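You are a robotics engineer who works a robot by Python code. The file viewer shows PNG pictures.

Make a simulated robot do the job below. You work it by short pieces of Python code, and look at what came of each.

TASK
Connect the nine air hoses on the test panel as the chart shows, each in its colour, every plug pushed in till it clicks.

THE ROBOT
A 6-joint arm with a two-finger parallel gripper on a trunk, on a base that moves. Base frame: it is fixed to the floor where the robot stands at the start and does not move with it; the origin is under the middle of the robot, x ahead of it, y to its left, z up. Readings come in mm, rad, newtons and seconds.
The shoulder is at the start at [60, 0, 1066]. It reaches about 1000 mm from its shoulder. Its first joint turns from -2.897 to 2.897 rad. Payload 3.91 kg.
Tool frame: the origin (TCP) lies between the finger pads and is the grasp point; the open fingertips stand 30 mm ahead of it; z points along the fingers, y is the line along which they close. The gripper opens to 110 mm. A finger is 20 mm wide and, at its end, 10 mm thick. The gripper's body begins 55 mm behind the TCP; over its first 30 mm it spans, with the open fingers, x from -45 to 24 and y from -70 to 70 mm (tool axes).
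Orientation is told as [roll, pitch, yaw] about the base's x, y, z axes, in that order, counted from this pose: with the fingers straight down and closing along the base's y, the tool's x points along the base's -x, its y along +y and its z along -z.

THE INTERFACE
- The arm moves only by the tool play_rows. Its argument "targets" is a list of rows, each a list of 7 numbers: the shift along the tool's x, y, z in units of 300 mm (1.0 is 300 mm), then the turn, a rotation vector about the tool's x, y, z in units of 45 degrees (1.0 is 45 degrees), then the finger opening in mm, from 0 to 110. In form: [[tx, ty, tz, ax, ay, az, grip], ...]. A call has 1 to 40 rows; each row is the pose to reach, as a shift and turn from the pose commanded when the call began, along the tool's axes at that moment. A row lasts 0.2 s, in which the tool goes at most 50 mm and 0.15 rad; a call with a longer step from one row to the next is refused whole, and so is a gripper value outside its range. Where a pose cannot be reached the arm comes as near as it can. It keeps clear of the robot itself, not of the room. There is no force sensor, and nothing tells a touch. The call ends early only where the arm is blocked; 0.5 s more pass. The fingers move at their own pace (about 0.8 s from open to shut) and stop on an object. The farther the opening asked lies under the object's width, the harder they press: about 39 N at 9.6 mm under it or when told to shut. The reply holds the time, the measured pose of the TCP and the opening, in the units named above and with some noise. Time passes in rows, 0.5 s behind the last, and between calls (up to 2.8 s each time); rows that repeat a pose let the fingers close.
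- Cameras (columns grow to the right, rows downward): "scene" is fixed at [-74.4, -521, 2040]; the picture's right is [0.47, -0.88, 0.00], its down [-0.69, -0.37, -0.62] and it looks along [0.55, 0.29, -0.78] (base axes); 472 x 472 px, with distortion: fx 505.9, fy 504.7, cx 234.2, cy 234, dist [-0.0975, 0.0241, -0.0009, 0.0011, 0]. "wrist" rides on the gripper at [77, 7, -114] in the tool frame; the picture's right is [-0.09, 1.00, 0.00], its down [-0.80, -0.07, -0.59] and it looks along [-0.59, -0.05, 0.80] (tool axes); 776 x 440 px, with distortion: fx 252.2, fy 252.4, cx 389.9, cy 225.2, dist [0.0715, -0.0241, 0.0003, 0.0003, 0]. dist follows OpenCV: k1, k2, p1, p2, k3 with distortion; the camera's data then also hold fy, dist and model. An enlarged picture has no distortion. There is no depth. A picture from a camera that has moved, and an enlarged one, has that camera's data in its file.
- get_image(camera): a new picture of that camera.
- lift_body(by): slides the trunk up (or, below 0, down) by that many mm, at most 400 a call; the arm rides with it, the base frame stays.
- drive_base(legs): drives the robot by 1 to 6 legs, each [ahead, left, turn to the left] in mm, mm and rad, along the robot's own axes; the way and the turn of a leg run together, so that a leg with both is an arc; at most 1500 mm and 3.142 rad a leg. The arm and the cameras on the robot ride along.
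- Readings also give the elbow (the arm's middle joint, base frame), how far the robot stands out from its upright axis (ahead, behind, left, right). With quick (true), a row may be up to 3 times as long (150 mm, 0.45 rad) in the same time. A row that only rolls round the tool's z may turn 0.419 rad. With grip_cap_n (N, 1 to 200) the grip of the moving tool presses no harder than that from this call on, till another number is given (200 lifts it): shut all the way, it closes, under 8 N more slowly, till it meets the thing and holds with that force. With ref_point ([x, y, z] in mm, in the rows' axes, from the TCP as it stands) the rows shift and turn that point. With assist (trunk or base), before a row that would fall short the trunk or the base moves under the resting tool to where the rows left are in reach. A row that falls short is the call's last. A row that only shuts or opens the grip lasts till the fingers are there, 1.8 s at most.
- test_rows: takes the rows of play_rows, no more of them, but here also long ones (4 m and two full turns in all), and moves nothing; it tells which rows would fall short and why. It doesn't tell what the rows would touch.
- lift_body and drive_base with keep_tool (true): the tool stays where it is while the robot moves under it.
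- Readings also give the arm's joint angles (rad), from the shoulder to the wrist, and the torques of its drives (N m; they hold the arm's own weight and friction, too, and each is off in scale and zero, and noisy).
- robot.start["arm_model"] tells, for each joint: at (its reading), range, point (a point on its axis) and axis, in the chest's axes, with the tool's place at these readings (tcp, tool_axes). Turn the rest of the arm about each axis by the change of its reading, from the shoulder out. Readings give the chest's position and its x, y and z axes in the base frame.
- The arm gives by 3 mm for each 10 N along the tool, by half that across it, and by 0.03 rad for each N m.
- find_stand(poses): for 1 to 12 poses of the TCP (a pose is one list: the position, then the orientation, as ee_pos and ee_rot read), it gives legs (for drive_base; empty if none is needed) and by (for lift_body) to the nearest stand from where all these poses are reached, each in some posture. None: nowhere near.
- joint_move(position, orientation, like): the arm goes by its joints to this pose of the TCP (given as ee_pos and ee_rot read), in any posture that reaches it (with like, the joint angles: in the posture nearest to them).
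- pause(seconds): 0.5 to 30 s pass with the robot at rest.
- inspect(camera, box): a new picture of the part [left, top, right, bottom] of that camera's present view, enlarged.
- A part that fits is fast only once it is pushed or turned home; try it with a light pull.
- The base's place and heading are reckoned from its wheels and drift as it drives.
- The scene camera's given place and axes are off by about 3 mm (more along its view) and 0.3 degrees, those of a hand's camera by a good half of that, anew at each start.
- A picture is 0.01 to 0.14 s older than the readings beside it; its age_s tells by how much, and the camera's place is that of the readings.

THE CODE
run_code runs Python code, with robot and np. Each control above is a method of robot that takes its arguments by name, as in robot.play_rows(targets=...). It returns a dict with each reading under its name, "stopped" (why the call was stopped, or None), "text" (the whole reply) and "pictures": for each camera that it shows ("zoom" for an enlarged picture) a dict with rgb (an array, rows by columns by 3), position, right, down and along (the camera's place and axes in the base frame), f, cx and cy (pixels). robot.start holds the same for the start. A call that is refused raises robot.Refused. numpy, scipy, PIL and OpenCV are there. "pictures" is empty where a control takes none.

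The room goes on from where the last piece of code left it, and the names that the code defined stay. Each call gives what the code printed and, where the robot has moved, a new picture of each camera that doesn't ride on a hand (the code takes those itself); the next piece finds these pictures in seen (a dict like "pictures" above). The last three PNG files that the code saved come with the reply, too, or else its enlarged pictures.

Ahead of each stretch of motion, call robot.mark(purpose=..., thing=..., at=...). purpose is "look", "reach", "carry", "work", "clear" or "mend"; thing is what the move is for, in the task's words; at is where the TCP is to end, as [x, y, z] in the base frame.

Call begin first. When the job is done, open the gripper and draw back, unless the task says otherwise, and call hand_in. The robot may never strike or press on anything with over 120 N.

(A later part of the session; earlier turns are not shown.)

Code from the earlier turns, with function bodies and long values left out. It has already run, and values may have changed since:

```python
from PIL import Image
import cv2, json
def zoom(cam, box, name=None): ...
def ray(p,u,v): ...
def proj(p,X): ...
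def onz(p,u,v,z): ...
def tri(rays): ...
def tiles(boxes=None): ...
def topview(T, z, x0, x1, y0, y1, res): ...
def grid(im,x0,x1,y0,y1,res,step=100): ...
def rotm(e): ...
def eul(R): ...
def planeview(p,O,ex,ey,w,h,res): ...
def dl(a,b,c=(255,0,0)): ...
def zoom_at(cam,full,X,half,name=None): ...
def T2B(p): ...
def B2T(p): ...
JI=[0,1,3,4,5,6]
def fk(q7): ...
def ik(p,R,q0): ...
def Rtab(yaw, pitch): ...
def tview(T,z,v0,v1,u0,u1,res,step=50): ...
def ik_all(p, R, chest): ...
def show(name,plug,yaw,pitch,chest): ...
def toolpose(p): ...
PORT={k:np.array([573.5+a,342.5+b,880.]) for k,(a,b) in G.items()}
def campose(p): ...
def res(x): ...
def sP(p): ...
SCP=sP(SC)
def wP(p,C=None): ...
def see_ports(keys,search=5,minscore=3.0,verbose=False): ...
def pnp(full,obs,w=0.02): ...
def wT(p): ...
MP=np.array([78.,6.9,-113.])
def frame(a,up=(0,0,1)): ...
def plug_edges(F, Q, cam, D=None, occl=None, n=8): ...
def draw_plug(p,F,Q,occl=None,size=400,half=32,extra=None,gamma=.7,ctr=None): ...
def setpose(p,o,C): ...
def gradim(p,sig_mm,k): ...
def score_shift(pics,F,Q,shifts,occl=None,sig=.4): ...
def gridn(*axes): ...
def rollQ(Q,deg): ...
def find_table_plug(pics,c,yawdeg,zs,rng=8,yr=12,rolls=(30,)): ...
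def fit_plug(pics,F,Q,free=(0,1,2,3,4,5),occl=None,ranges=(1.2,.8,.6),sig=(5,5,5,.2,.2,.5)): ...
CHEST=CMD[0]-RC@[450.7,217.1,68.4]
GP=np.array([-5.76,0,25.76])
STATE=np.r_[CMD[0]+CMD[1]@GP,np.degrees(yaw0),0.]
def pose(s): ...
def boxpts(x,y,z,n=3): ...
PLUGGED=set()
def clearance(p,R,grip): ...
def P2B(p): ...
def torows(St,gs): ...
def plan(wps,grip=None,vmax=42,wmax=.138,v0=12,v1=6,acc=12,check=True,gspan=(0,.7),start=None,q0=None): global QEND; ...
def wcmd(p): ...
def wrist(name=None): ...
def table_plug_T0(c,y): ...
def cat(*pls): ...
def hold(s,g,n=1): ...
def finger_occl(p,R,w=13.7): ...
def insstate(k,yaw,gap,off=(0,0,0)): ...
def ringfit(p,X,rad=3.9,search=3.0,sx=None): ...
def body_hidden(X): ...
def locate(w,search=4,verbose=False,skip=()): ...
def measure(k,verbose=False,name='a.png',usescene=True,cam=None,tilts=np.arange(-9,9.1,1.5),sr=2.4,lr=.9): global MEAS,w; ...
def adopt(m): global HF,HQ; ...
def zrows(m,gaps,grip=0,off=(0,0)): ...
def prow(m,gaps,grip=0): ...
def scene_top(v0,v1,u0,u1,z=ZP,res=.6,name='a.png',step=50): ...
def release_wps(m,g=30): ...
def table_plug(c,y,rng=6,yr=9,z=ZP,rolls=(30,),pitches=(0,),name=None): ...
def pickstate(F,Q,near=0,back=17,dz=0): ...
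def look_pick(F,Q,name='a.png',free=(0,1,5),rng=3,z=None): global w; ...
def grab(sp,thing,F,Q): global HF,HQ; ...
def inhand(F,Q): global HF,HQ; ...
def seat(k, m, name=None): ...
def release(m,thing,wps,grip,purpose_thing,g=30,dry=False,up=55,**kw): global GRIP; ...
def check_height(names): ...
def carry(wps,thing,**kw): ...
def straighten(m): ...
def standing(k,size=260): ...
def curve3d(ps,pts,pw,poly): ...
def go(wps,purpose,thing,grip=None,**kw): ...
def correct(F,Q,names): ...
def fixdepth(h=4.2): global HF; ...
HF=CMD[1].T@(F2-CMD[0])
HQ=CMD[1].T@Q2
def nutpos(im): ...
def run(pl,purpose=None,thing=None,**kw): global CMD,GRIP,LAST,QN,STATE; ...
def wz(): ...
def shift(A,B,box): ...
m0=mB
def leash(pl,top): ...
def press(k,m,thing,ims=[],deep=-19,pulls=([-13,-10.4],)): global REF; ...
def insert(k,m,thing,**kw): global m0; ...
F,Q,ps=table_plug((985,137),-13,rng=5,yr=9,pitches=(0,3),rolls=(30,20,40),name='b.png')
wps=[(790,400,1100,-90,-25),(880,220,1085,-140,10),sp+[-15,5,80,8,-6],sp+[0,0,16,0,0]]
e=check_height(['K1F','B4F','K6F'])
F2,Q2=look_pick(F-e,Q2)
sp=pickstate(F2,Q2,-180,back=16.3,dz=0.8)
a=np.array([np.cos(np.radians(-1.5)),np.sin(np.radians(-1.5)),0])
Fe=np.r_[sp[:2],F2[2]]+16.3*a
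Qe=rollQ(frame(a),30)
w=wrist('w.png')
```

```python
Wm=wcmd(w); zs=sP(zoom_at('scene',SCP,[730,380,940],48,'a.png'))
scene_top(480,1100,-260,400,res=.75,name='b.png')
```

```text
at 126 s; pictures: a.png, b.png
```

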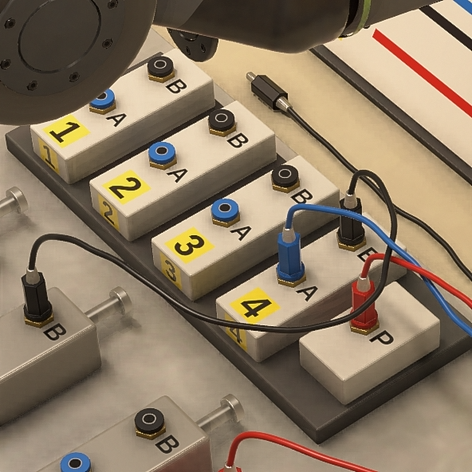

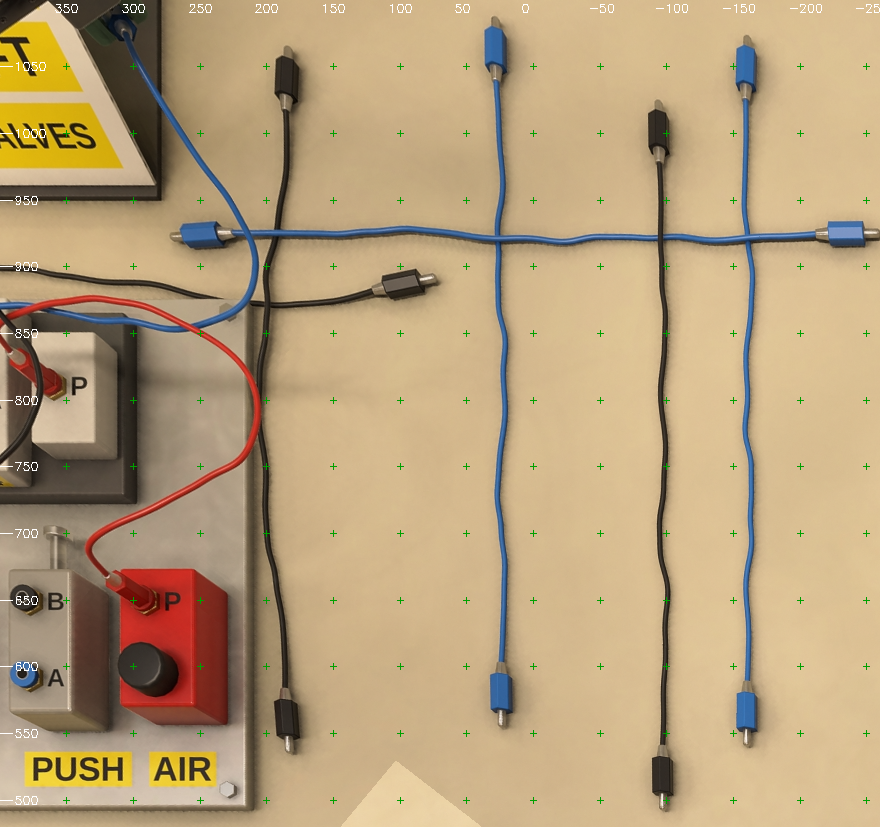

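```python
curve3d(zs,[(34,250),(55,237),(100,258),(150,275),(200,312),(250,326),(300,328),(350,313),(380,280),(392,235),(385,190),(365,172)],Wm,[(70,254),(50,260),(40,272),(42,285),(58,298),(85,307),(120,309),(160,305),(195,290),(215,277),(225,260),(222,238),(208,210),(185,183),(165,160),(157,148),(163,143),(178,143)])
```

```text
(34, 250) [array([629., 455., 937.]), array([623., 443., 951.])]
(55, 237) [array([638., 442., 953.]), array([637., 439., 956.])]
(100, 258) [array([639., 393., 973.])]
(150, 275) [array([652., 361., 976.])]
(200, 312) [array([663., 328., 964.])]
(250, 326) [array([741., 391., 844.]), array([683., 305., 957.])]
(300, 328) [array([745., 341., 881.]), array([706., 288., 953.])]
(350, 313) [array([753., 300., 924.]), array([752., 298., 926.]), array([735., 277., 955.])]
(380, 280) [array([771., 293., 946.]), array([751., 268., 980.])]
(392, 235) [array([797., 313., 952.]), array([ 759.,  266., 1014.])]
(385, 190) [array([835., 366., 927.]), array([817., 344., 955.]), array([ 761.,  275., 1042.])]
(365, 172) [array([825., 373., 943.]), array([ 757.,  288., 1049.])]
at 126 s; pictures: none, as the robot has not moved
```

```python
si=insstate('LIFTA',-50,5,off=(0.5,-2,1.5)); print(si)
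carry([(795,235,1120,-110,0),(635,365,1100,-70,-25),si+[-6,-8,65,-2,3],si],'blue hose to LIFT A',v0=14)
zoom('scene',[100,110,300,310],'b.png')
m=measure('LIFTA')
```

```text
[573.41 462.32 914.31 -50.   -46.  ]
rows 20 ikerr 0.0 min [-57.  24.  41. -57.  56. 108.] max [  6.  54. 111.  12.  86. 153.] step [7. 5. 7. 5. 4. 7.] clear (26.1, 'finger-portLIFTA') at 19
t 131.5 err [-1.76  1.68  1.33] [0.18 0.31 0.06] grip 13.9 q [-56.  46. 111. -56.  56. 153.] tq [  0.25 -17.79  -2.53  -0.45   0.45  -0.05] stopped None
cam ['PUSHA', 'LIFTA', 'CLAMPB', 'V3A', 'V3B', 'V2A', 'V2B', 'V1A', 'V1B'] [-1.55  3.31  0.13] [0.06 0.16 0.01] res 0.04
tool err [-1.6   3.34 -0.21] | pred tip [-1.21  1.39  6.23] | search 2.03 0.0 [ 0.6 -0.   0.2] 
FIT tip [-0.74  1.44  6.14] tilt [-0.74  0.41] {'med': 0.033, 'n': [72, 52]} inhand [ 4.16 -0.28 38.37] [ 0.73 -0.    0.69]
at 132 s; pictures: scene, b.png, w.png, a.png
```

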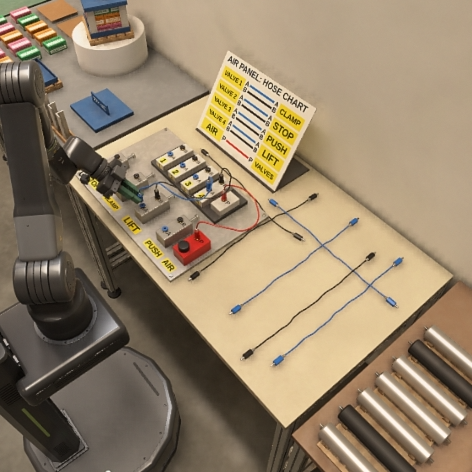

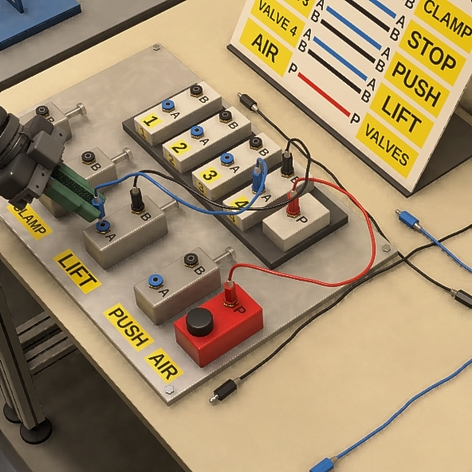

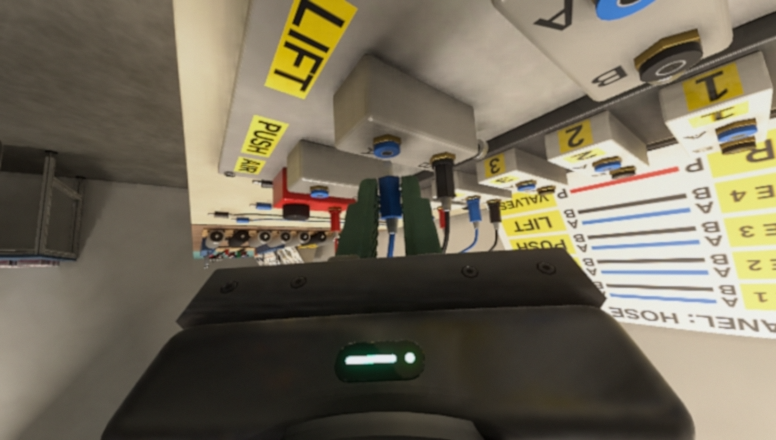

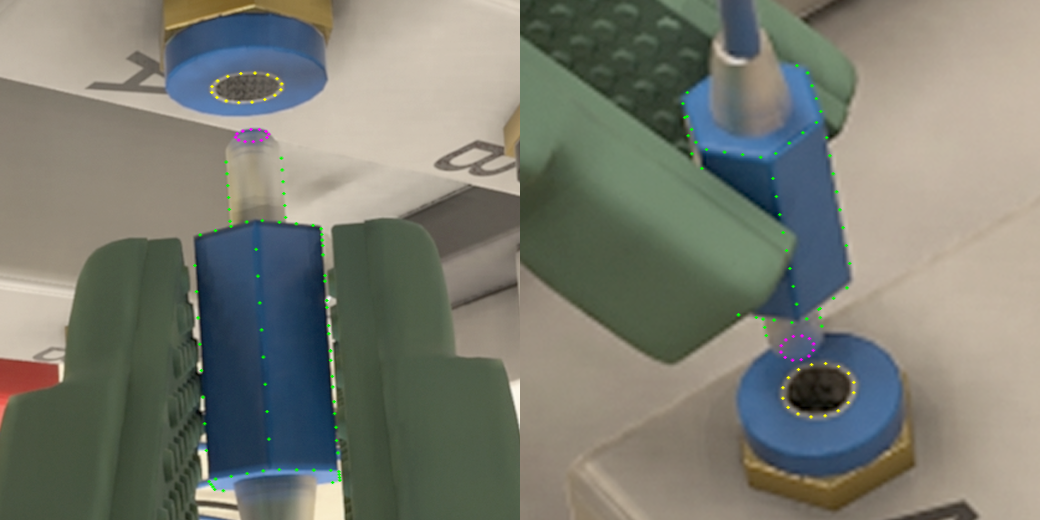

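```python
m['tip'][:2]*=0.8
insert('LIFTA',straighten(m),'blue plug in LIFT A',pulls=([-13,-10.6],))
def side(keys,name='b.png'):
    w=wrist(); ims=[]
    for k in keys:
        X=PORT[k]+[0,0,6]; d=(X-wcmd(w)['position'])@wcmd(w)['along']
        p=wcmd(zoom_at('wrist',wcmd(w),X,max(12,int(252*20/d))))
        h=X-p['position']; h[2]=0; h/=np.linalg.norm(h)
        im=planeview(p,X,np.cross(h,[0,0,1]),[0,0,-1],36,36,.12); im=np.clip((im/255.)**.7*255,0,255).astype(np.uint8)
        cv2.putText(im,k,(4,14),0,.5,(255,255,0),1); ims.append(im)
    Image.fromarray(np.hstack(ims)).save(name)
side(['LIFTB','V4A','V4B','AIR'])
```

```text
pitch -> -46.8 tilt [-0.23 -0.19]
t 132.6 err [-0.85  1.45  1.12] [ 0.08 -0.14  0.18] grip 13.9 q [-56.  47. 111. -58.  56. 155.] tq [ -0.16 -15.83  -1.7    0.13   0.31  -0.04] stopped None
gap of body above collar 7.35 score 1.02
t 133.8 err [-2.59  2.97  7.52] [-0.29 -0.5   0.22] grip 13.9 q [-56.  49. 111. -59.  55. 157.] tq [ 2.5  -8.6  -0.33  1.1  -2.72  0.  ] stopped None
gap of body above collar -0.45 score 0.84
t 134.4 err [-1.13  1.34 -0.58] [-0.03  0.08  0.1 ] grip 13.9 q [-56.  48. 111. -58.  55. 156.] tq [  1.22 -18.85  -2.16  -0.42   0.88  -0.01] stopped None
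cmd -10.6 MOVED 0.11 match 1.0
gap of body above collar 0.15 score 0.83
at 134 s; pictures: scene, a.png, b.png
```

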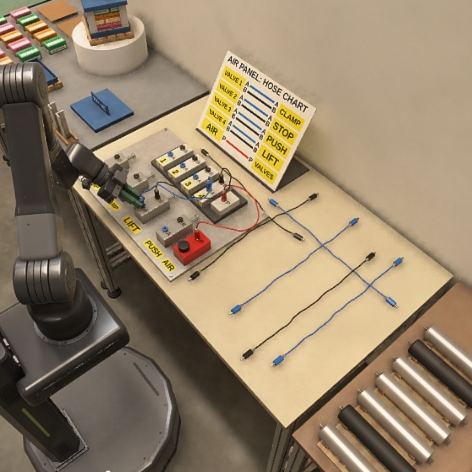

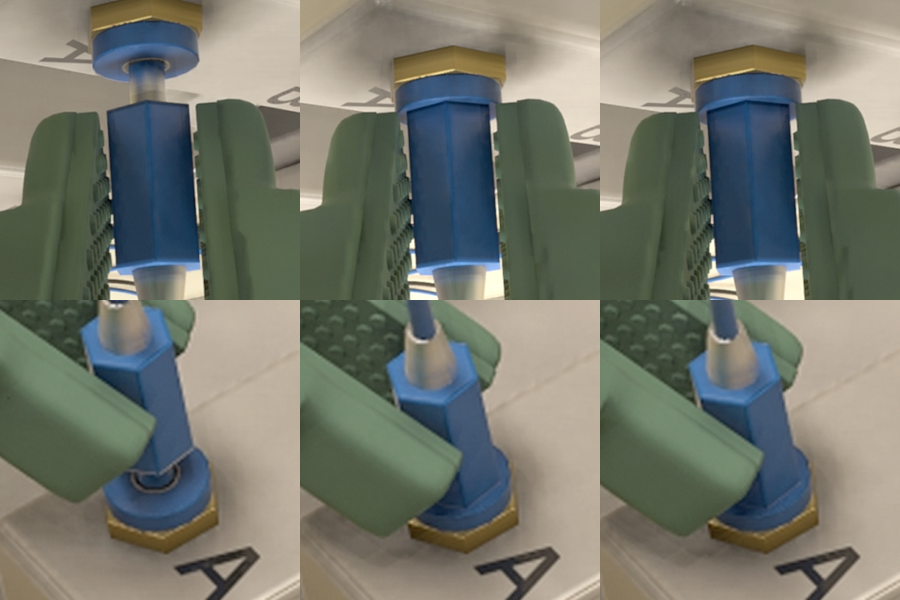

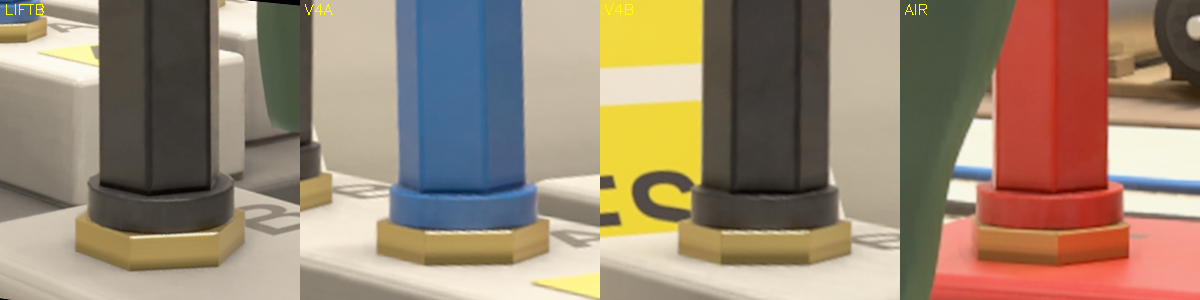

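```python
PLUGGED.add('LIFTA')
for k in('PUSHB','PUSHA'):
    for y in(-45,-35,-28,-20):
        for pt in(-45,-40):
            R=Rtab(y,pt); G_=PORT[k]+[0,0,17]; q=ik_all(G_-R@GP,R,CHEST)
            print(k,y,pt,None if q is None else np.degrees(q[JI]).round(),clearance(G_-R@GP,R,14))
F,Q,ps=table_plug((517,-98),180,rng=5,yr=6,name='b.png')
scene_top(520,960,180,660,z=965,res=.55,name='a.png')
```

```text
PUSHB -45 -45 [-33.  45. 121. -89.  44. 161.] (10.3, 'finger-portPUSHB')
PUSHB -45 -40 [-31.  43. 121. -85.  39. 155.] (11.6, 'finger-portPUSHB')
PUSHB -35 -45 [ -28.   44.  126. -107.   41.  166.] (9.7, 'finger-portPUSHB')
PUSHB -35 -40 [ -26.   42.  125. -103.   35.  160.] (11.0, 'finger-portPUSHB')
PUSHB -28 -45 [ -23.   44.  128. -121.   40.  170.] (9.3, 'finger-portPUSHB')
PUSHB -28 -40 [ -22.   42.  127. -117.   34.  164.] (10.5, 'finger-portPUSHB')
PUSHB -20 -45 None (9.0, 'finger-portPUSHB')
PUSHB -20 -40 [ -16.   41.  128. -133.   32.  167.] (10.3, 'finger-portPUSHB')
PUSHA -45 -45 [-38.  44. 129. -90.  45. 169.] (10.3, 'finger-portPUSHA')
PUSHA -45 -40 [-36.  41. 129. -87.  39. 164.] (11.6, 'finger-portPUSHA')
PUSHA -35 -45 None (9.7, 'finger-portPUSHA')
PUSHA -35 -40 [ -30.   40.  132. -106.   37.  169.] (11.0, 'finger-portPUSHA')
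PUSHA -28 -45 None (9.3, 'finger-portPUSHA')
PUSHA -28 -40 [ -26.   40.  134. -120.   37.  172.] (10.5, 'finger-portPUSHA')
PUSHA -20 -45 None (9.0, 'finger-portPUSHA')
PUSHA -20 -40 None (10.3, 'finger-portPUSHA')
plug F [504.69 -97.18 824.1 ] dir -179.5 score 0.94 roll 30 pitch 0 {'med': 0.071, 'n': [77]}
at 134 s; pictures: b.png, a.png
```

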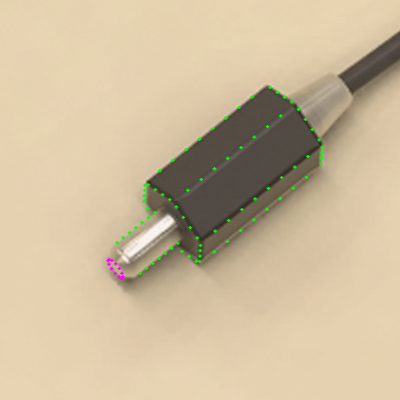

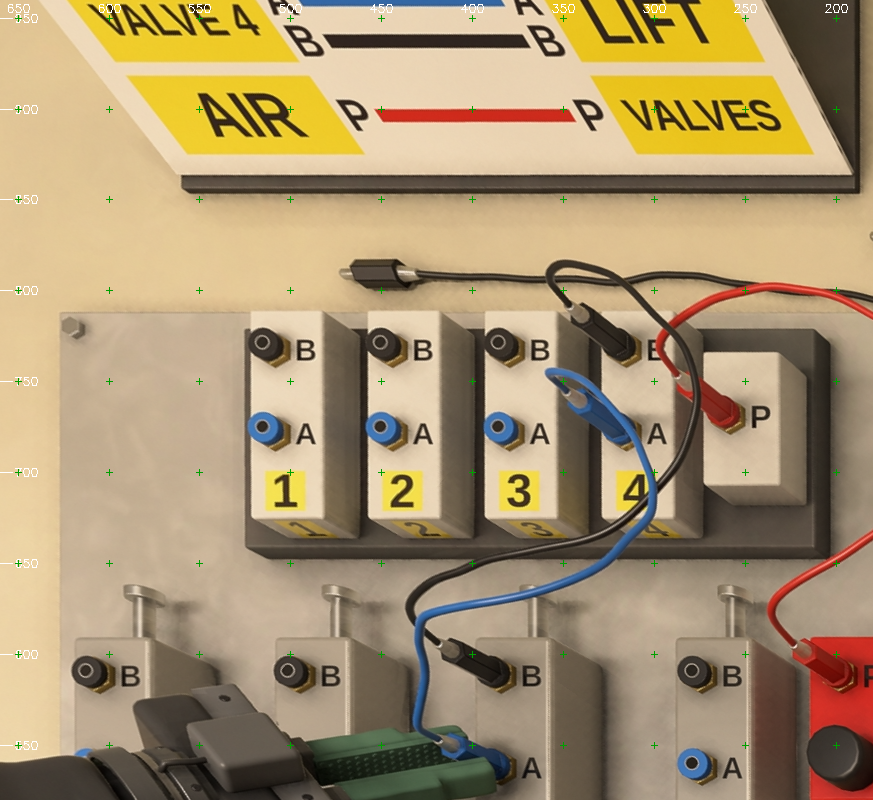

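```python
def pickstate(F,Q,near=0,back=17,dz=0,pitch=45.):
    a=Q[:,2]; y=np.degrees(np.arctan2(-a[1],-a[0])); y=(y-near+180)%360-180+near
    g=F-back*a; return np.array([g[0],g[1],g[2]+0.5+dz,y,pitch])
def fixdepth(h=4.2):
    global HF
    d=(HF-MP)/np.linalg.norm(HF-MP); a=HQ[:,2]; n=np.array([a[2],0,-a[0]])
    g=HF-17*a; t=(h-(g-np.array([-10,0,30]))@n)/(d@n); HF=HF+t*d; print('inhand',HF)
sp=pickstate(F,Q,0,dz=1.0,pitch=50); print(sp)
wps=[(520,330,1040,-35,-10),(520,40,980,-8,32),sp+[0,12,65,0,-3],sp+[0,0,14,0,0]]
release(m0,'blue plug in LIFT A',wps,30,'black hose for PUSH B, near plug',up=45)
F2,Q2=look_pick(F,Q)
```

```text
[521.69 -97.03 825.6    0.51  50.  ]
rows 23 ikerr 0.0 min [-61.   8.  69. -58.  51. -21.] max [ 30.  68. 117.   4.  89. 156.] step [11.  8.  4. 10.  5. 20.] clear (8.2, 'finger-portLIFTA') at 0
t 135.5 err [-0.42  3.34  0.02] [0.08 0.22 0.11] grip 30.2 q [-56.  49. 111. -58.  55. 156.] tq [  0.38 -17.82  -2.59  -0.22   0.51  -0.1 ] stopped None
t 141.3 err [-0.41  3.19  1.63] [ 0.15  0.19 -0.38] grip 30.2 q [ 30.  68.  69. -23.  89. -20.] tq [ -0.59 -25.34  -4.51  -0.64   0.43  -0.03] stopped None
wrist sees [503.52 -97.32 824.1 ] diff [-1.18 -0.14  0.  ] dyaw 0.2 {'med': 0.075, 'n': [73]} tool [-5.95 -0.13 49.65] [ 0.64 -0.    0.77]
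at 141 s; pictures: scene, w.png, a.png
```

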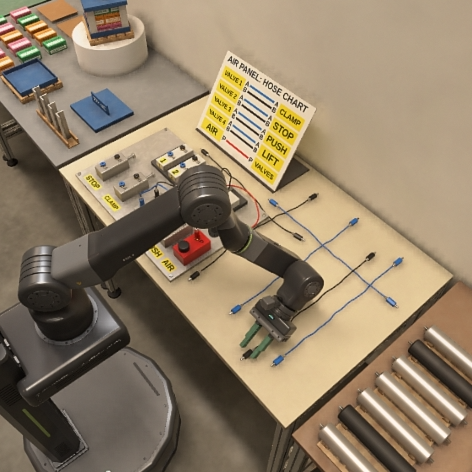

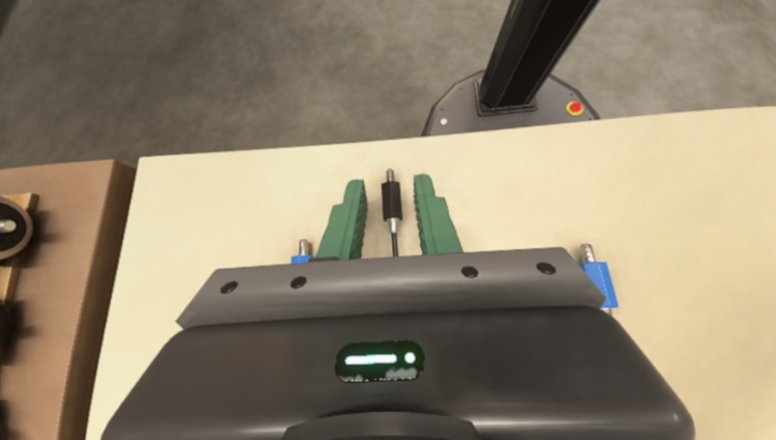

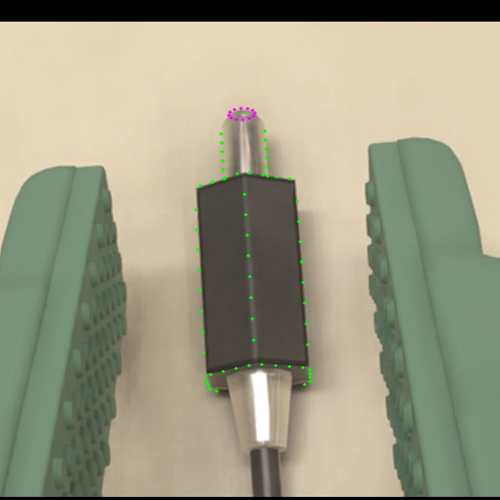

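```python
sp=pickstate(F2,Q2,0,dz=0.6,pitch=50); grab(sp,'black hose for PUSH B, near plug',F2,Q2)
fixdepth()
si=insstate('PUSHB',-35,5,off=(0.3,-2,1)); print(si)
wps=[STATE+[5,3,60,0,-3],(555,-40,1125,-5,15),(565,170,1085,-25,-15),(575,318,975,-38,-38),si+[-12,0,14,0,0],si]
pl=plan(wps,grip=0)
```

```text
t 142.7 err [1.94 2.16 2.73] [0.07 0.25 0.34] grip 14.2 q [ 30.  69.  69. -23.  88. -20.] tq [ -0.2  -25.24  -4.56  -0.62   0.51  -0.07] stopped None
wrist sees [502.33 -97.48 824.1 ] diff [-1.19 -0.15  0.  ] dyaw 0.1 {'med': 0.06, 'n': [72]} tool [ 5.09 -0.14 40.4 ] [ 0.64 -0.    0.77]
inhand [ 4.77 -0.17 41.07]
[627.46 341.68 916.5  -35.   -40.  ]
rows 24 ikerr 0.0 min [-32.   6.  69. -98.  34. -27.] max [ 30.  69. 131.   0.  95. 155.] step [ 9.  7.  7. 18.  8. 27.] clear (29.6, 'finger-portPUSHB') at 23
at 143 s; pictures: scene, w.png, a.png
```

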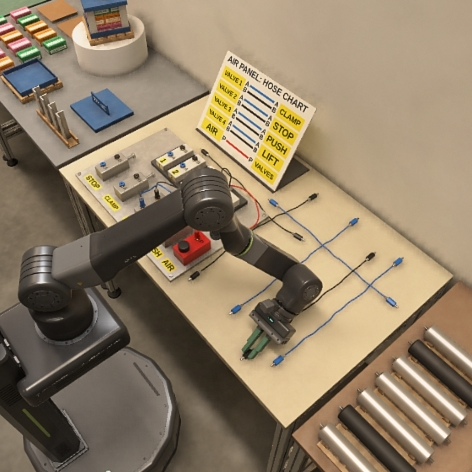

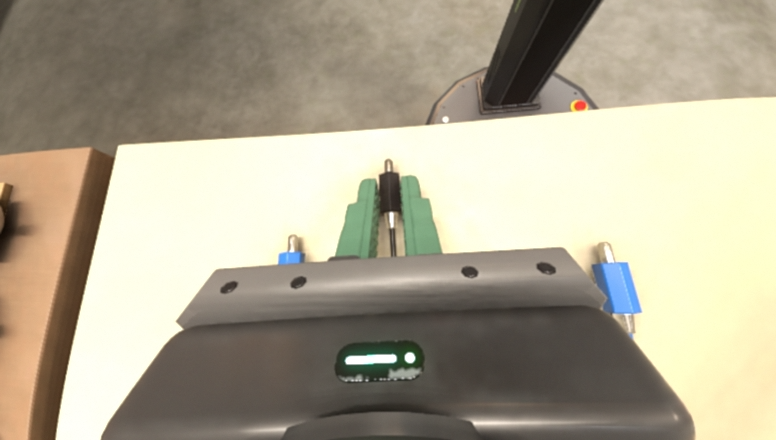

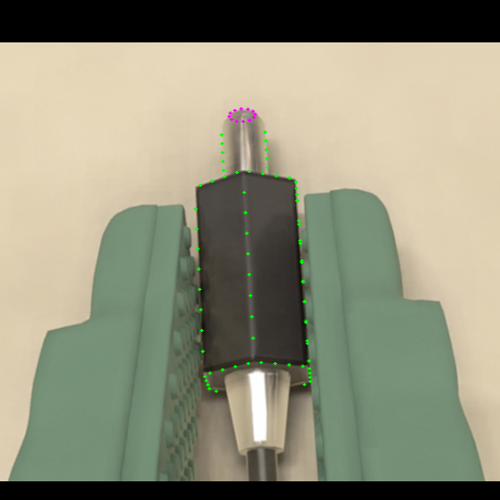

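```python
carry(wps,'black hose to PUSH B',wmax=.12)
zoom('scene',[120,130,360,370],'b.png')
m=measure('PUSHB')
```

```text
rows 24 ikerr 0.0 min [-32.   6.  69. -98.  34. -27.] max [ 30.  69. 131.   0.  95. 155.] step [ 9.  7.  7. 18.  8. 27.] clear (29.6, 'finger-portPUSHB') at 23
t 148.5 err [ 0.71 -0.08  0.47] [0.03 0.27 0.02] grip 14.2 q [-27.  39. 125. -97.  35. 154.] tq [  0.15 -14.73  -1.99  -0.03   0.33  -0.02] stopped None
cam ['PUSHA', 'PUSHB', 'V2A', 'V2B'] [-0.44  0.41 -0.88] [ 0.05  0.19 -0.04] res 0.01
tool err [-0.61  0.38 -1.3 ] | pred tip [-0.48 -1.6   4.63] | search 2.15 1.5 [ 0.9 -0.  -0.2] 
FIT tip [ 0.01 -1.97  4.36] tilt [-1.05  0.78] {'med': 0.064, 'n': [62, 43]} inhand [ 4.3  -0.24 41.82] [0.66 0.   0.75]
at 149 s; pictures: scene, b.png, w.png, a.png
```

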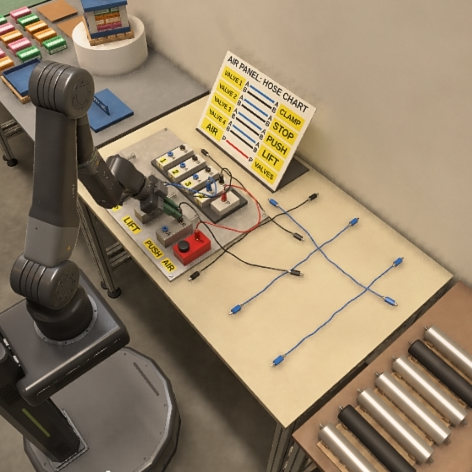

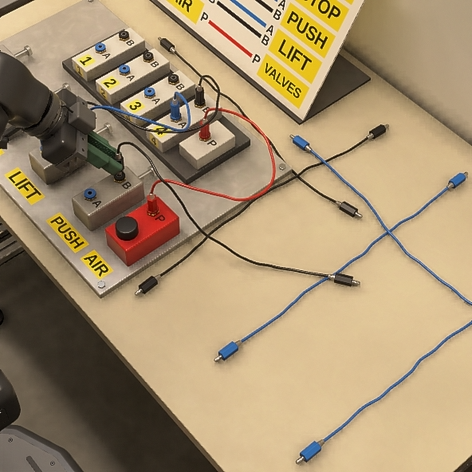

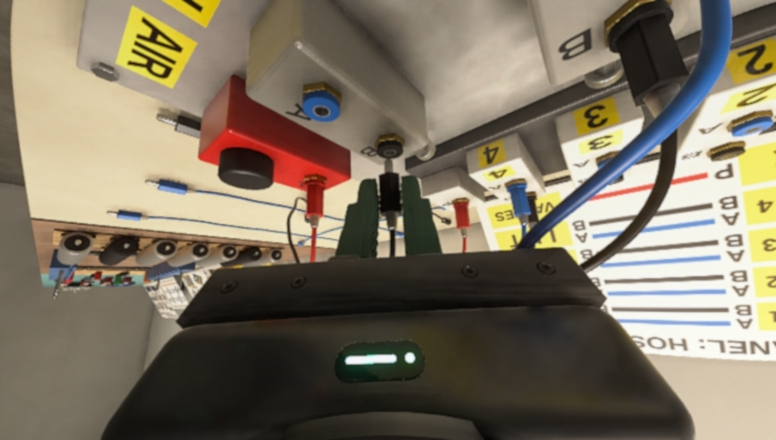

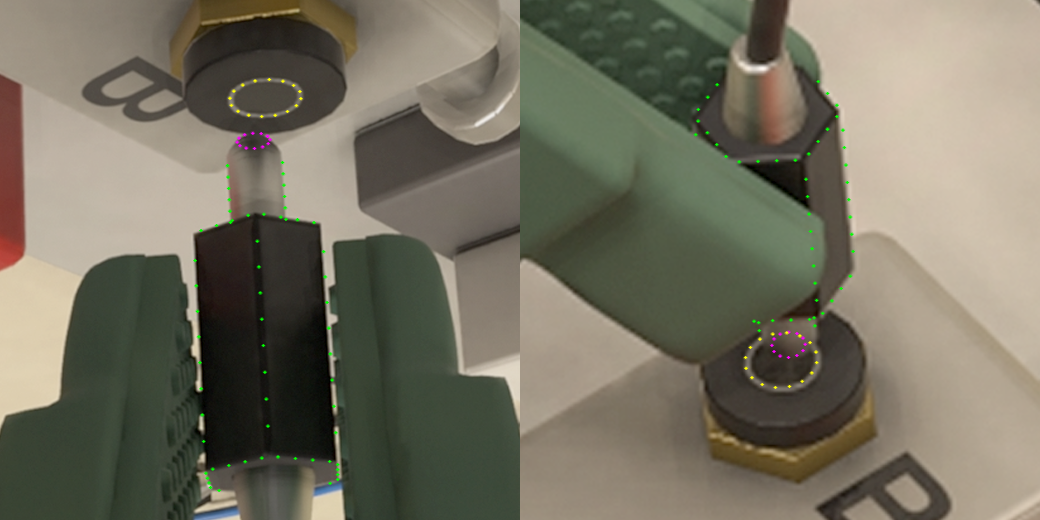

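```python
m['tip'][:2]*=0.85
insert('PUSHB',straighten(m),'black plug in PUSH B',pulls=([-13,-10.6],))
scene_top(640,1100,-260,300,res=.6,name='b.png')
```

```text
pitch -> -41.3 tilt [0.02 0.03]
t 149.8 err [0.41 0.29 1.18] [-0.21  0.    0.15] grip 14.2 q [ -28.   41.  125. -101.   37.  159.] tq [ -1.06 -13.49  -0.94   0.13  -0.33  -0.03] stopped None
gap of body above collar 8.7 score 0.95
t 152.5 err [-1.92  2.98  6.88] [-0.44 -0.25 -0.11] grip 14.2 q [ -28.   43.  125. -103.   37.  162.] tq [-1.   -6.94  0.55  0.36 -2.51  0.04] stopped None
gap of body above collar -0.15 score 0.83
t 153.4 err [-0.05  1.72 -1.22] [-0.22  0.36  0.02] grip 14.2 q [ -28.   42.  125. -102.   37.  161.] tq [ -1.55 -18.02  -1.64  -0.21   0.54  -0.06] stopped None
cmd -10.6 MOVED 0.13 match 0.98
gap of body above collar 0.15 score 0.88
at 153 s; pictures: scene, a.png, b.png
```

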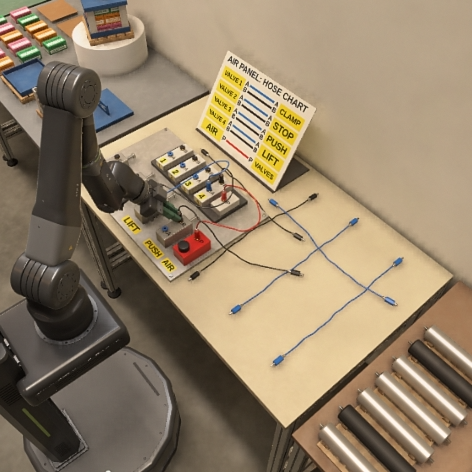

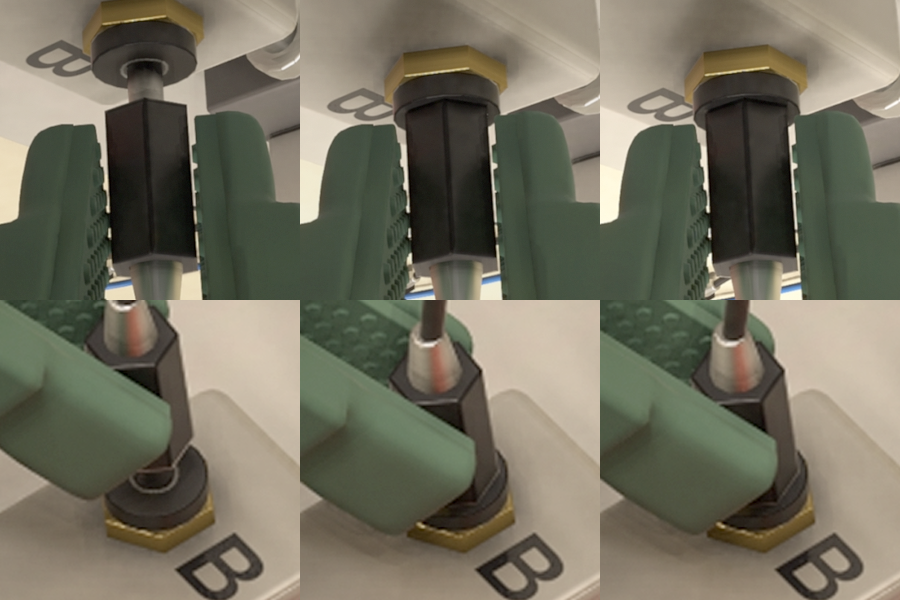

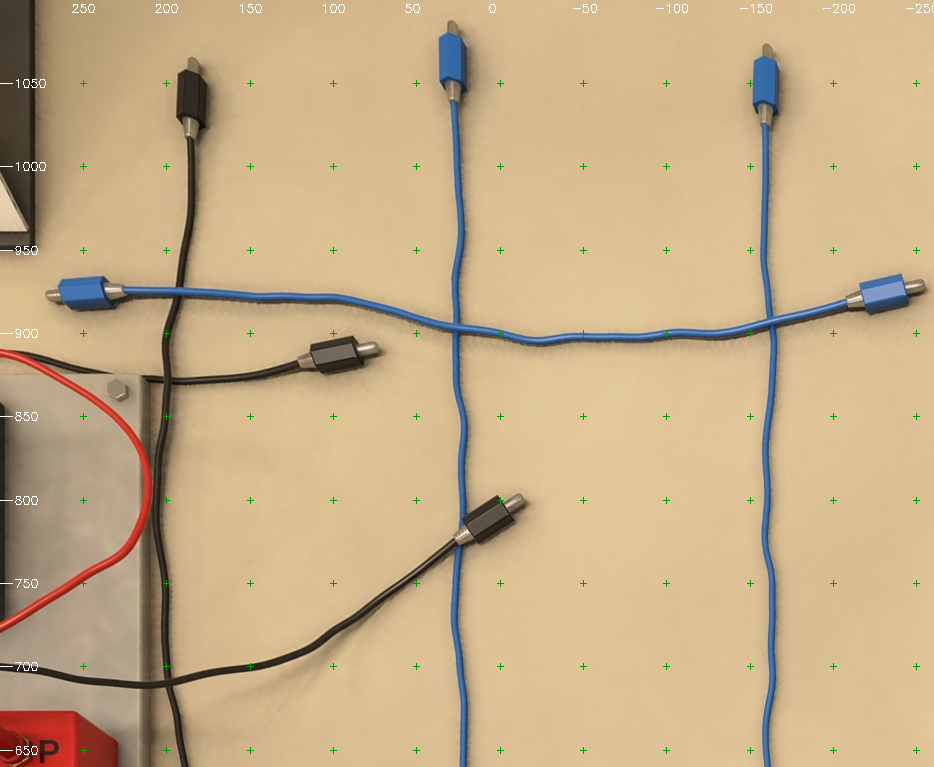

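```python
PLUGGED.add('PUSHB')
F,Q,ps=table_plug((788,7),-58,rng=4,yr=6,pitches=(0,3,6,9),name='b.png')
sp=pickstate(F,Q,90,dz=0.8); print(sp)
wps=[(640,230,1080,20,0),(770,45,1000,100,32),sp+[0,0,65,-3,-2],sp+[0,0,15,0,0]]
release(m0,'black plug in PUSH B',wps,24,'black hose, second plug',up=55,wmax=.13)
F2,Q2=look_pick(F,Q)
```

```text
plug F [795.56  -3.52 824.1 ] dir -56.5 score 1.02 roll 30 pitch 0 {'med': 0.049, 'n': [79]}
[786.17  10.65 825.4  123.51  45.  ]
rows 32 ikerr 0.0 min [ -37.   14.   74. -111.   29.  -82.] max [ 16.  60. 127.   0.  78. 161.] step [ 5.  7.  5. 17.  7. 22.] clear (9.3, 'finger-portPUSHB') at 0
t 154.2 err [-0.83  1.51  1.68] [0.17 0.09 0.04] grip 29.9 q [ -27.   42.  126. -103.   37.  161.] tq [ -0.62 -15.77  -2.15   0.02   0.37  -0.12] stopped None
t 161.4 err [-0.1   0.84 -0.09] [0.05 0.48 0.14] grip 23.9 q [  16.   59.   95. -111.   29.  -36.] tq [ -0.27 -22.6   -4.24   0.08   0.38  -0.08] stopped None
wrist sees [794.91  -4.56 824.1 ] diff [-0.65 -1.04  0.  ] dyaw 0.0 {'med': 0.051, 'n': [62]} tool [-4.9   1.11 49.67] [ 0.71 -0.    0.71]
at 161 s; pictures: scene, b.png, w.png, a.png
```

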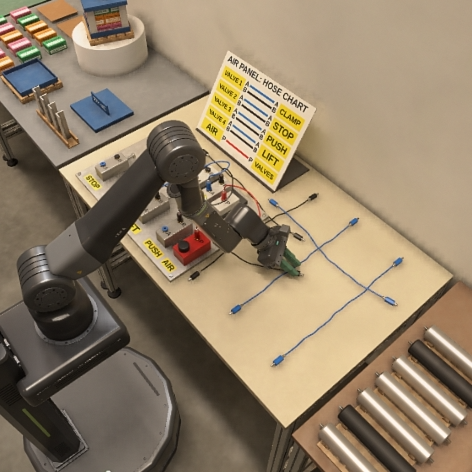

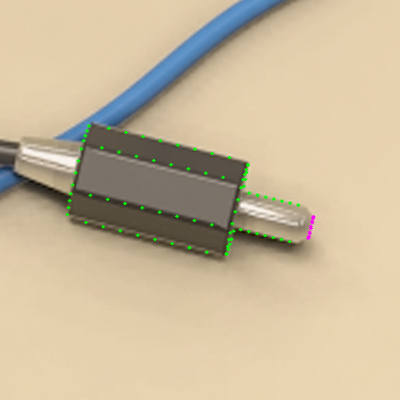

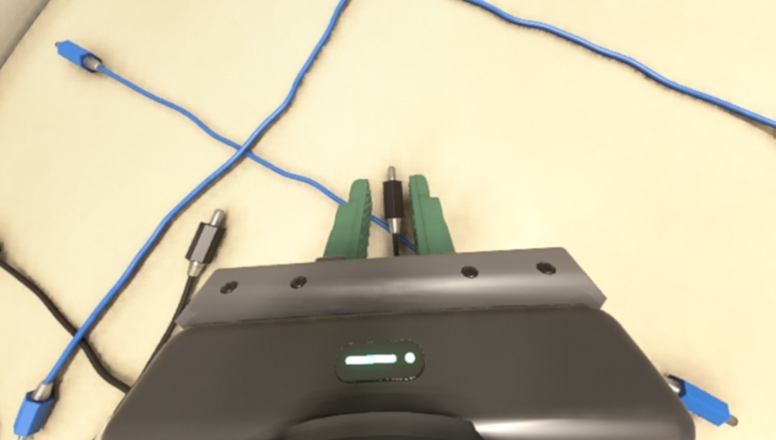

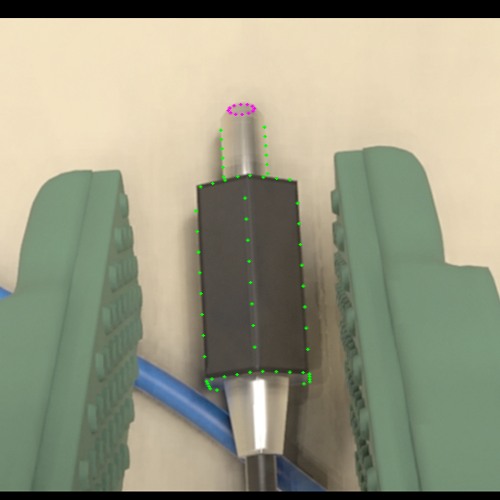

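```python
sp=pickstate(F2,Q2,90,dz=0.9); grab(sp,'black hose, second plug',F2,Q2)
fixdepth()
si=insstate('V3B',-62,5,off=(0,-2,1.5)); print(si)
wps=[STATE+[-3,5,65,-4,-4],(765,150,1075,60,8),(790,370,1095,-25,-22),si+[-4,-2,70,3,3],si]
pl=plan(wps,grip=0,wmax=.13); leash(pl,PORT['PUSHB']+[0,0,36])
```

```text
t 162.9 err [-1.23  2.03  0.41] [0.05 0.38 0.21] grip 14.0 q [  17.   61.   95. -114.   30.  -33.] tq [ -0.34 -21.48  -3.25   0.22   0.24  -0.05] stopped None
wrist sees [796.56  -6.67 824.1 ] diff [ 1.65 -2.11  0.  ] dyaw 0.2 {'med': 0.028, 'n': [74]} tool [ 7.16 -0.21 40.66] [ 0.71 -0.    0.71]
inhand [ 6.98 -0.23 41.04]
[822.9  457.22 918.32 -62.   -45.  ]
rows 35 ikerr 0.0 min [ -36.   32.   63. -114.   28.  -85.] max [ 17.  63.  95.   2.  81. 124.] step [ 3.  4.  5. 24.  9. 18.] clear (30.1, 'finger-portV3B') at 34
[359, 351, 341, 329, 320, 312, 306, 301, 297, 293, 288, 283, 276, 270, 265, 261, 257, 254, 252, 251, 251, 252, 253, 256, 258, 257, 255, 252, 248, 245, 240, 233, 229, 227, 226]
at 163 s; pictures: scene, w.png, a.png
```

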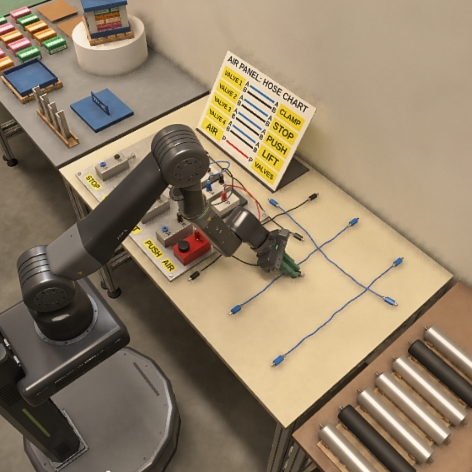

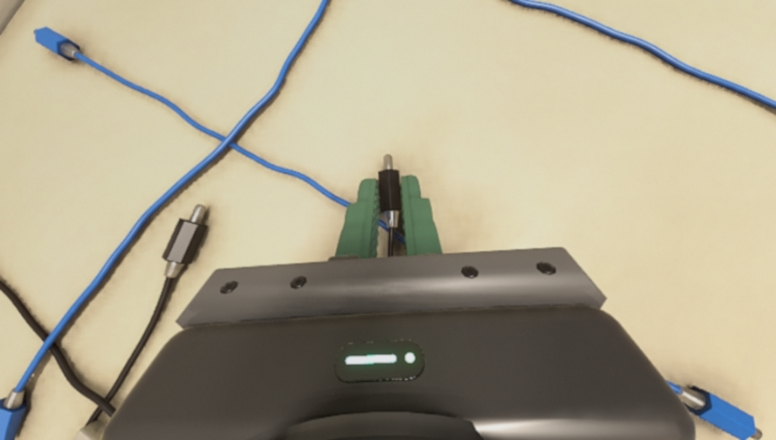

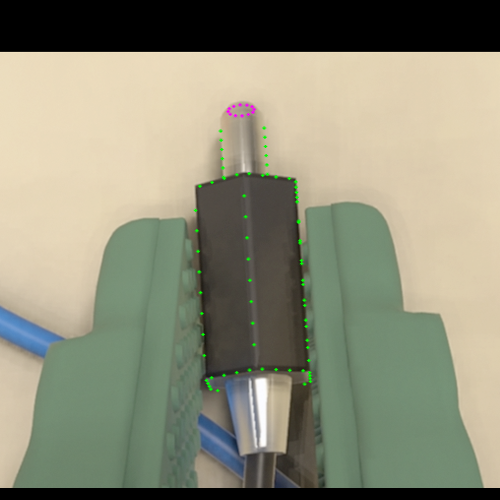

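```python
carry(wps,'black hose to valve 3 B',wmax=.13)
zoom('scene',[120,110,330,320],'b.png')
m=measure('V3B')
```

```text
rows 35 ikerr 0.0 min [ -36.   32.   63. -114.   28.  -85.] max [ 17.  63.  95.   2.  81. 124.] step [ 3.  4.  5. 24.  9. 18.] clear (30.1, 'finger-portV3B') at 34
t 171.0 err [ 1.79  3.87 -0.06] [-0.08  0.32  0.11] grip 14.0 q [-36.  63.  66. -49.  68. 124.] tq [  0.43 -26.46  -6.01  -0.93   0.1   -0.05] stopped None
cam ['V3A', 'V3B', 'V2A', 'V2B'] [ 0.92  3.71 -2.83] [-0.15  0.09  0.23] res 0.01
tool err [ 1.37  3.88 -2.61] | pred tip [1.39 1.81 3.93] | search 2.05 3.0 [-0.9  0.9 -0.2] 
FIT tip [0.33 3.31 3.58] tilt [-1.76  2.18] {'med': 0.061, 'n': [74, 49]} inhand [ 8.1  -0.42 40.44] [ 0.74 -0.01  0.67]
at 171 s; pictures: scene, b.png, w.png, a.png
```

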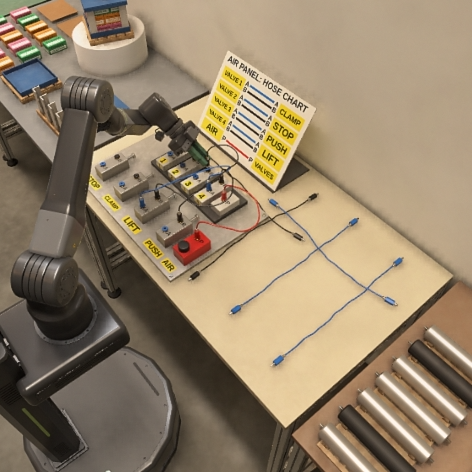

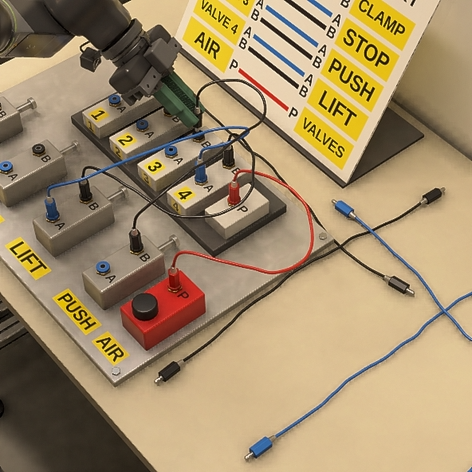

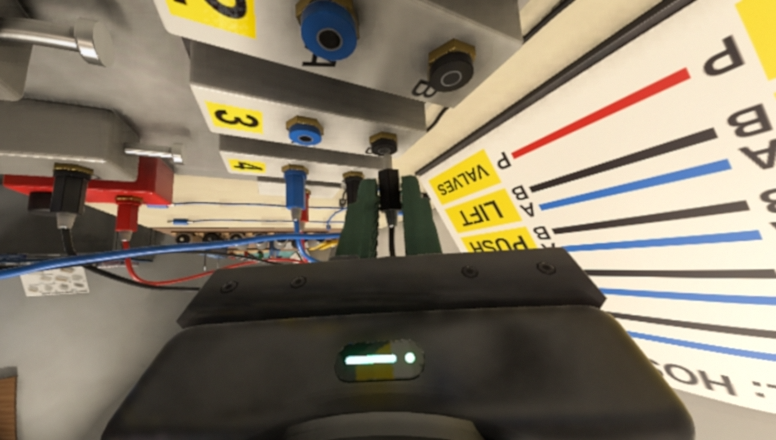

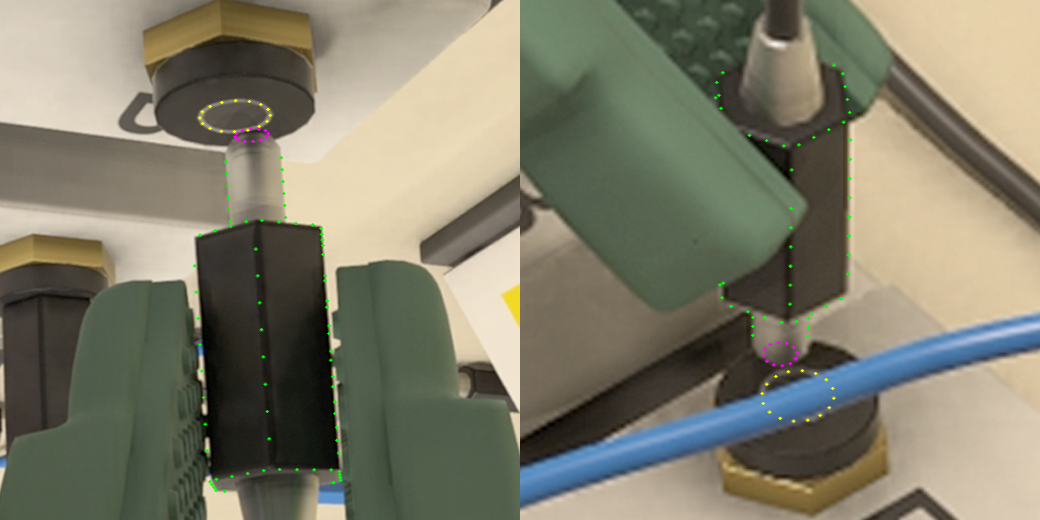

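```python
m['tip'][:2]-=[0.3,0.7]
def insert(k,m,thing,force=False,**kw):
    global m0
    adopt(m); m0=m; z=m['tip'][2]
    run(zrows(m,[min(z,max(2.5,z-.7)),1.5,-1,-4]),'work',thing+': into the port')
    g,i1=seat(k,m)
    if not(g<9.8):
        Image.fromarray(i1).save('a.png'); print('NOT ENTERED?'); return False
    press(k,m,thing,[i1],**kw); return True
insert('V3B',straighten(m),'black plug in valve 3 B',pulls=([-13,-10.6],))
zoom('scene',[130,130,270,270],'b.png'); w=wrist('w.png')
```

```text
pitch -> -47.8 tilt [-0.47 -0.25]
t 172.2 err [0.74 2.82 1.24] [-0.07  0.18  0.28] grip 14.0 q [-37.  64.  67. -52.  69. 127.] tq [ -0.05 -25.02  -4.43  -0.3    0.52  -0.04] stopped None
gap of body above collar 10.2 score 0.91
NOT ENTERED?
at 172 s; pictures: scene, a.png, b.png, w.png
```

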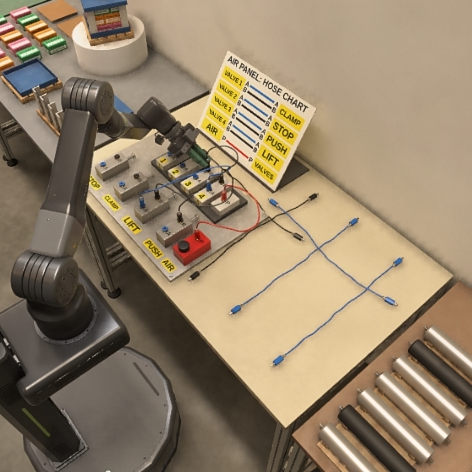

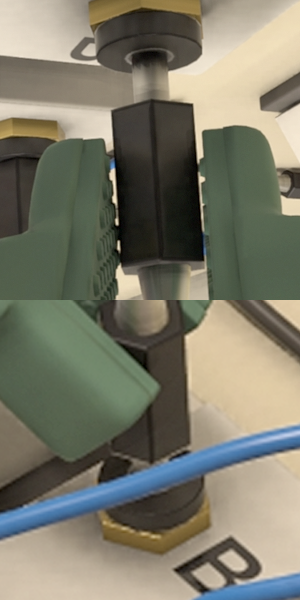

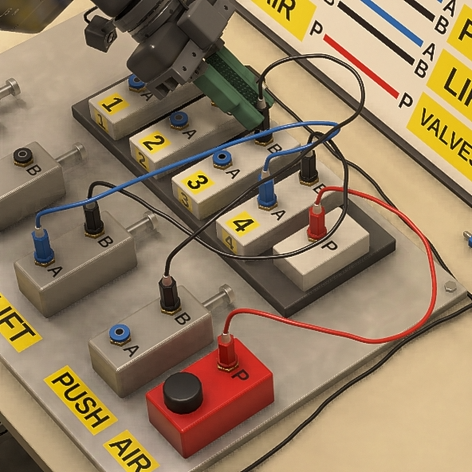

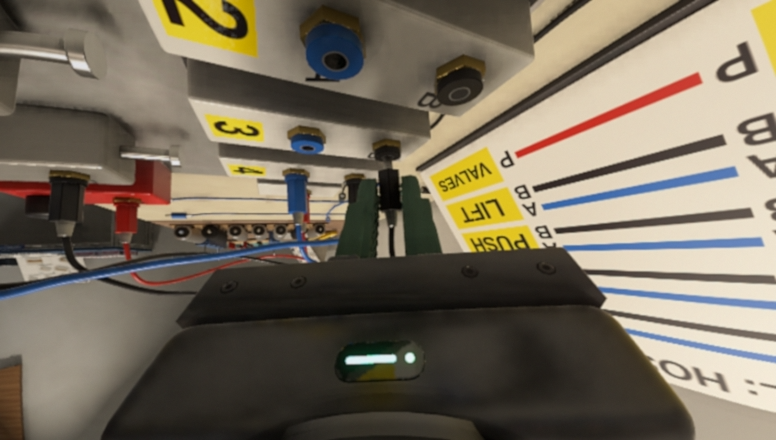

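```python
mK=m0
m=measure('V3B',cam=locate(wrist(),skip=['V3B']),sr=1.5,tilts=np.arange(-4.5,4.6,1.5))
```

```text
cam ['V3A', 'V2A', 'V2B'] [-0.09  3.02 -1.15] [-0.14 -0.02  0.32] res 0.01
tool err [ 0.61  3.31 -0.83] | pred tip [-0.33  0.16 -2.2 ] | search 2.01 0.0 [ 0.3 -0.   0. ] 
FIT tip [-0.13  0.05 -2.26] tilt [-0.05 -0.22] {'med': 0.055, 'n': [74, 48]} inhand [ 8.04 -0.34 40.6 ] [ 0.74 -0.    0.67]
at 172 s; pictures: w.png, a.png
```

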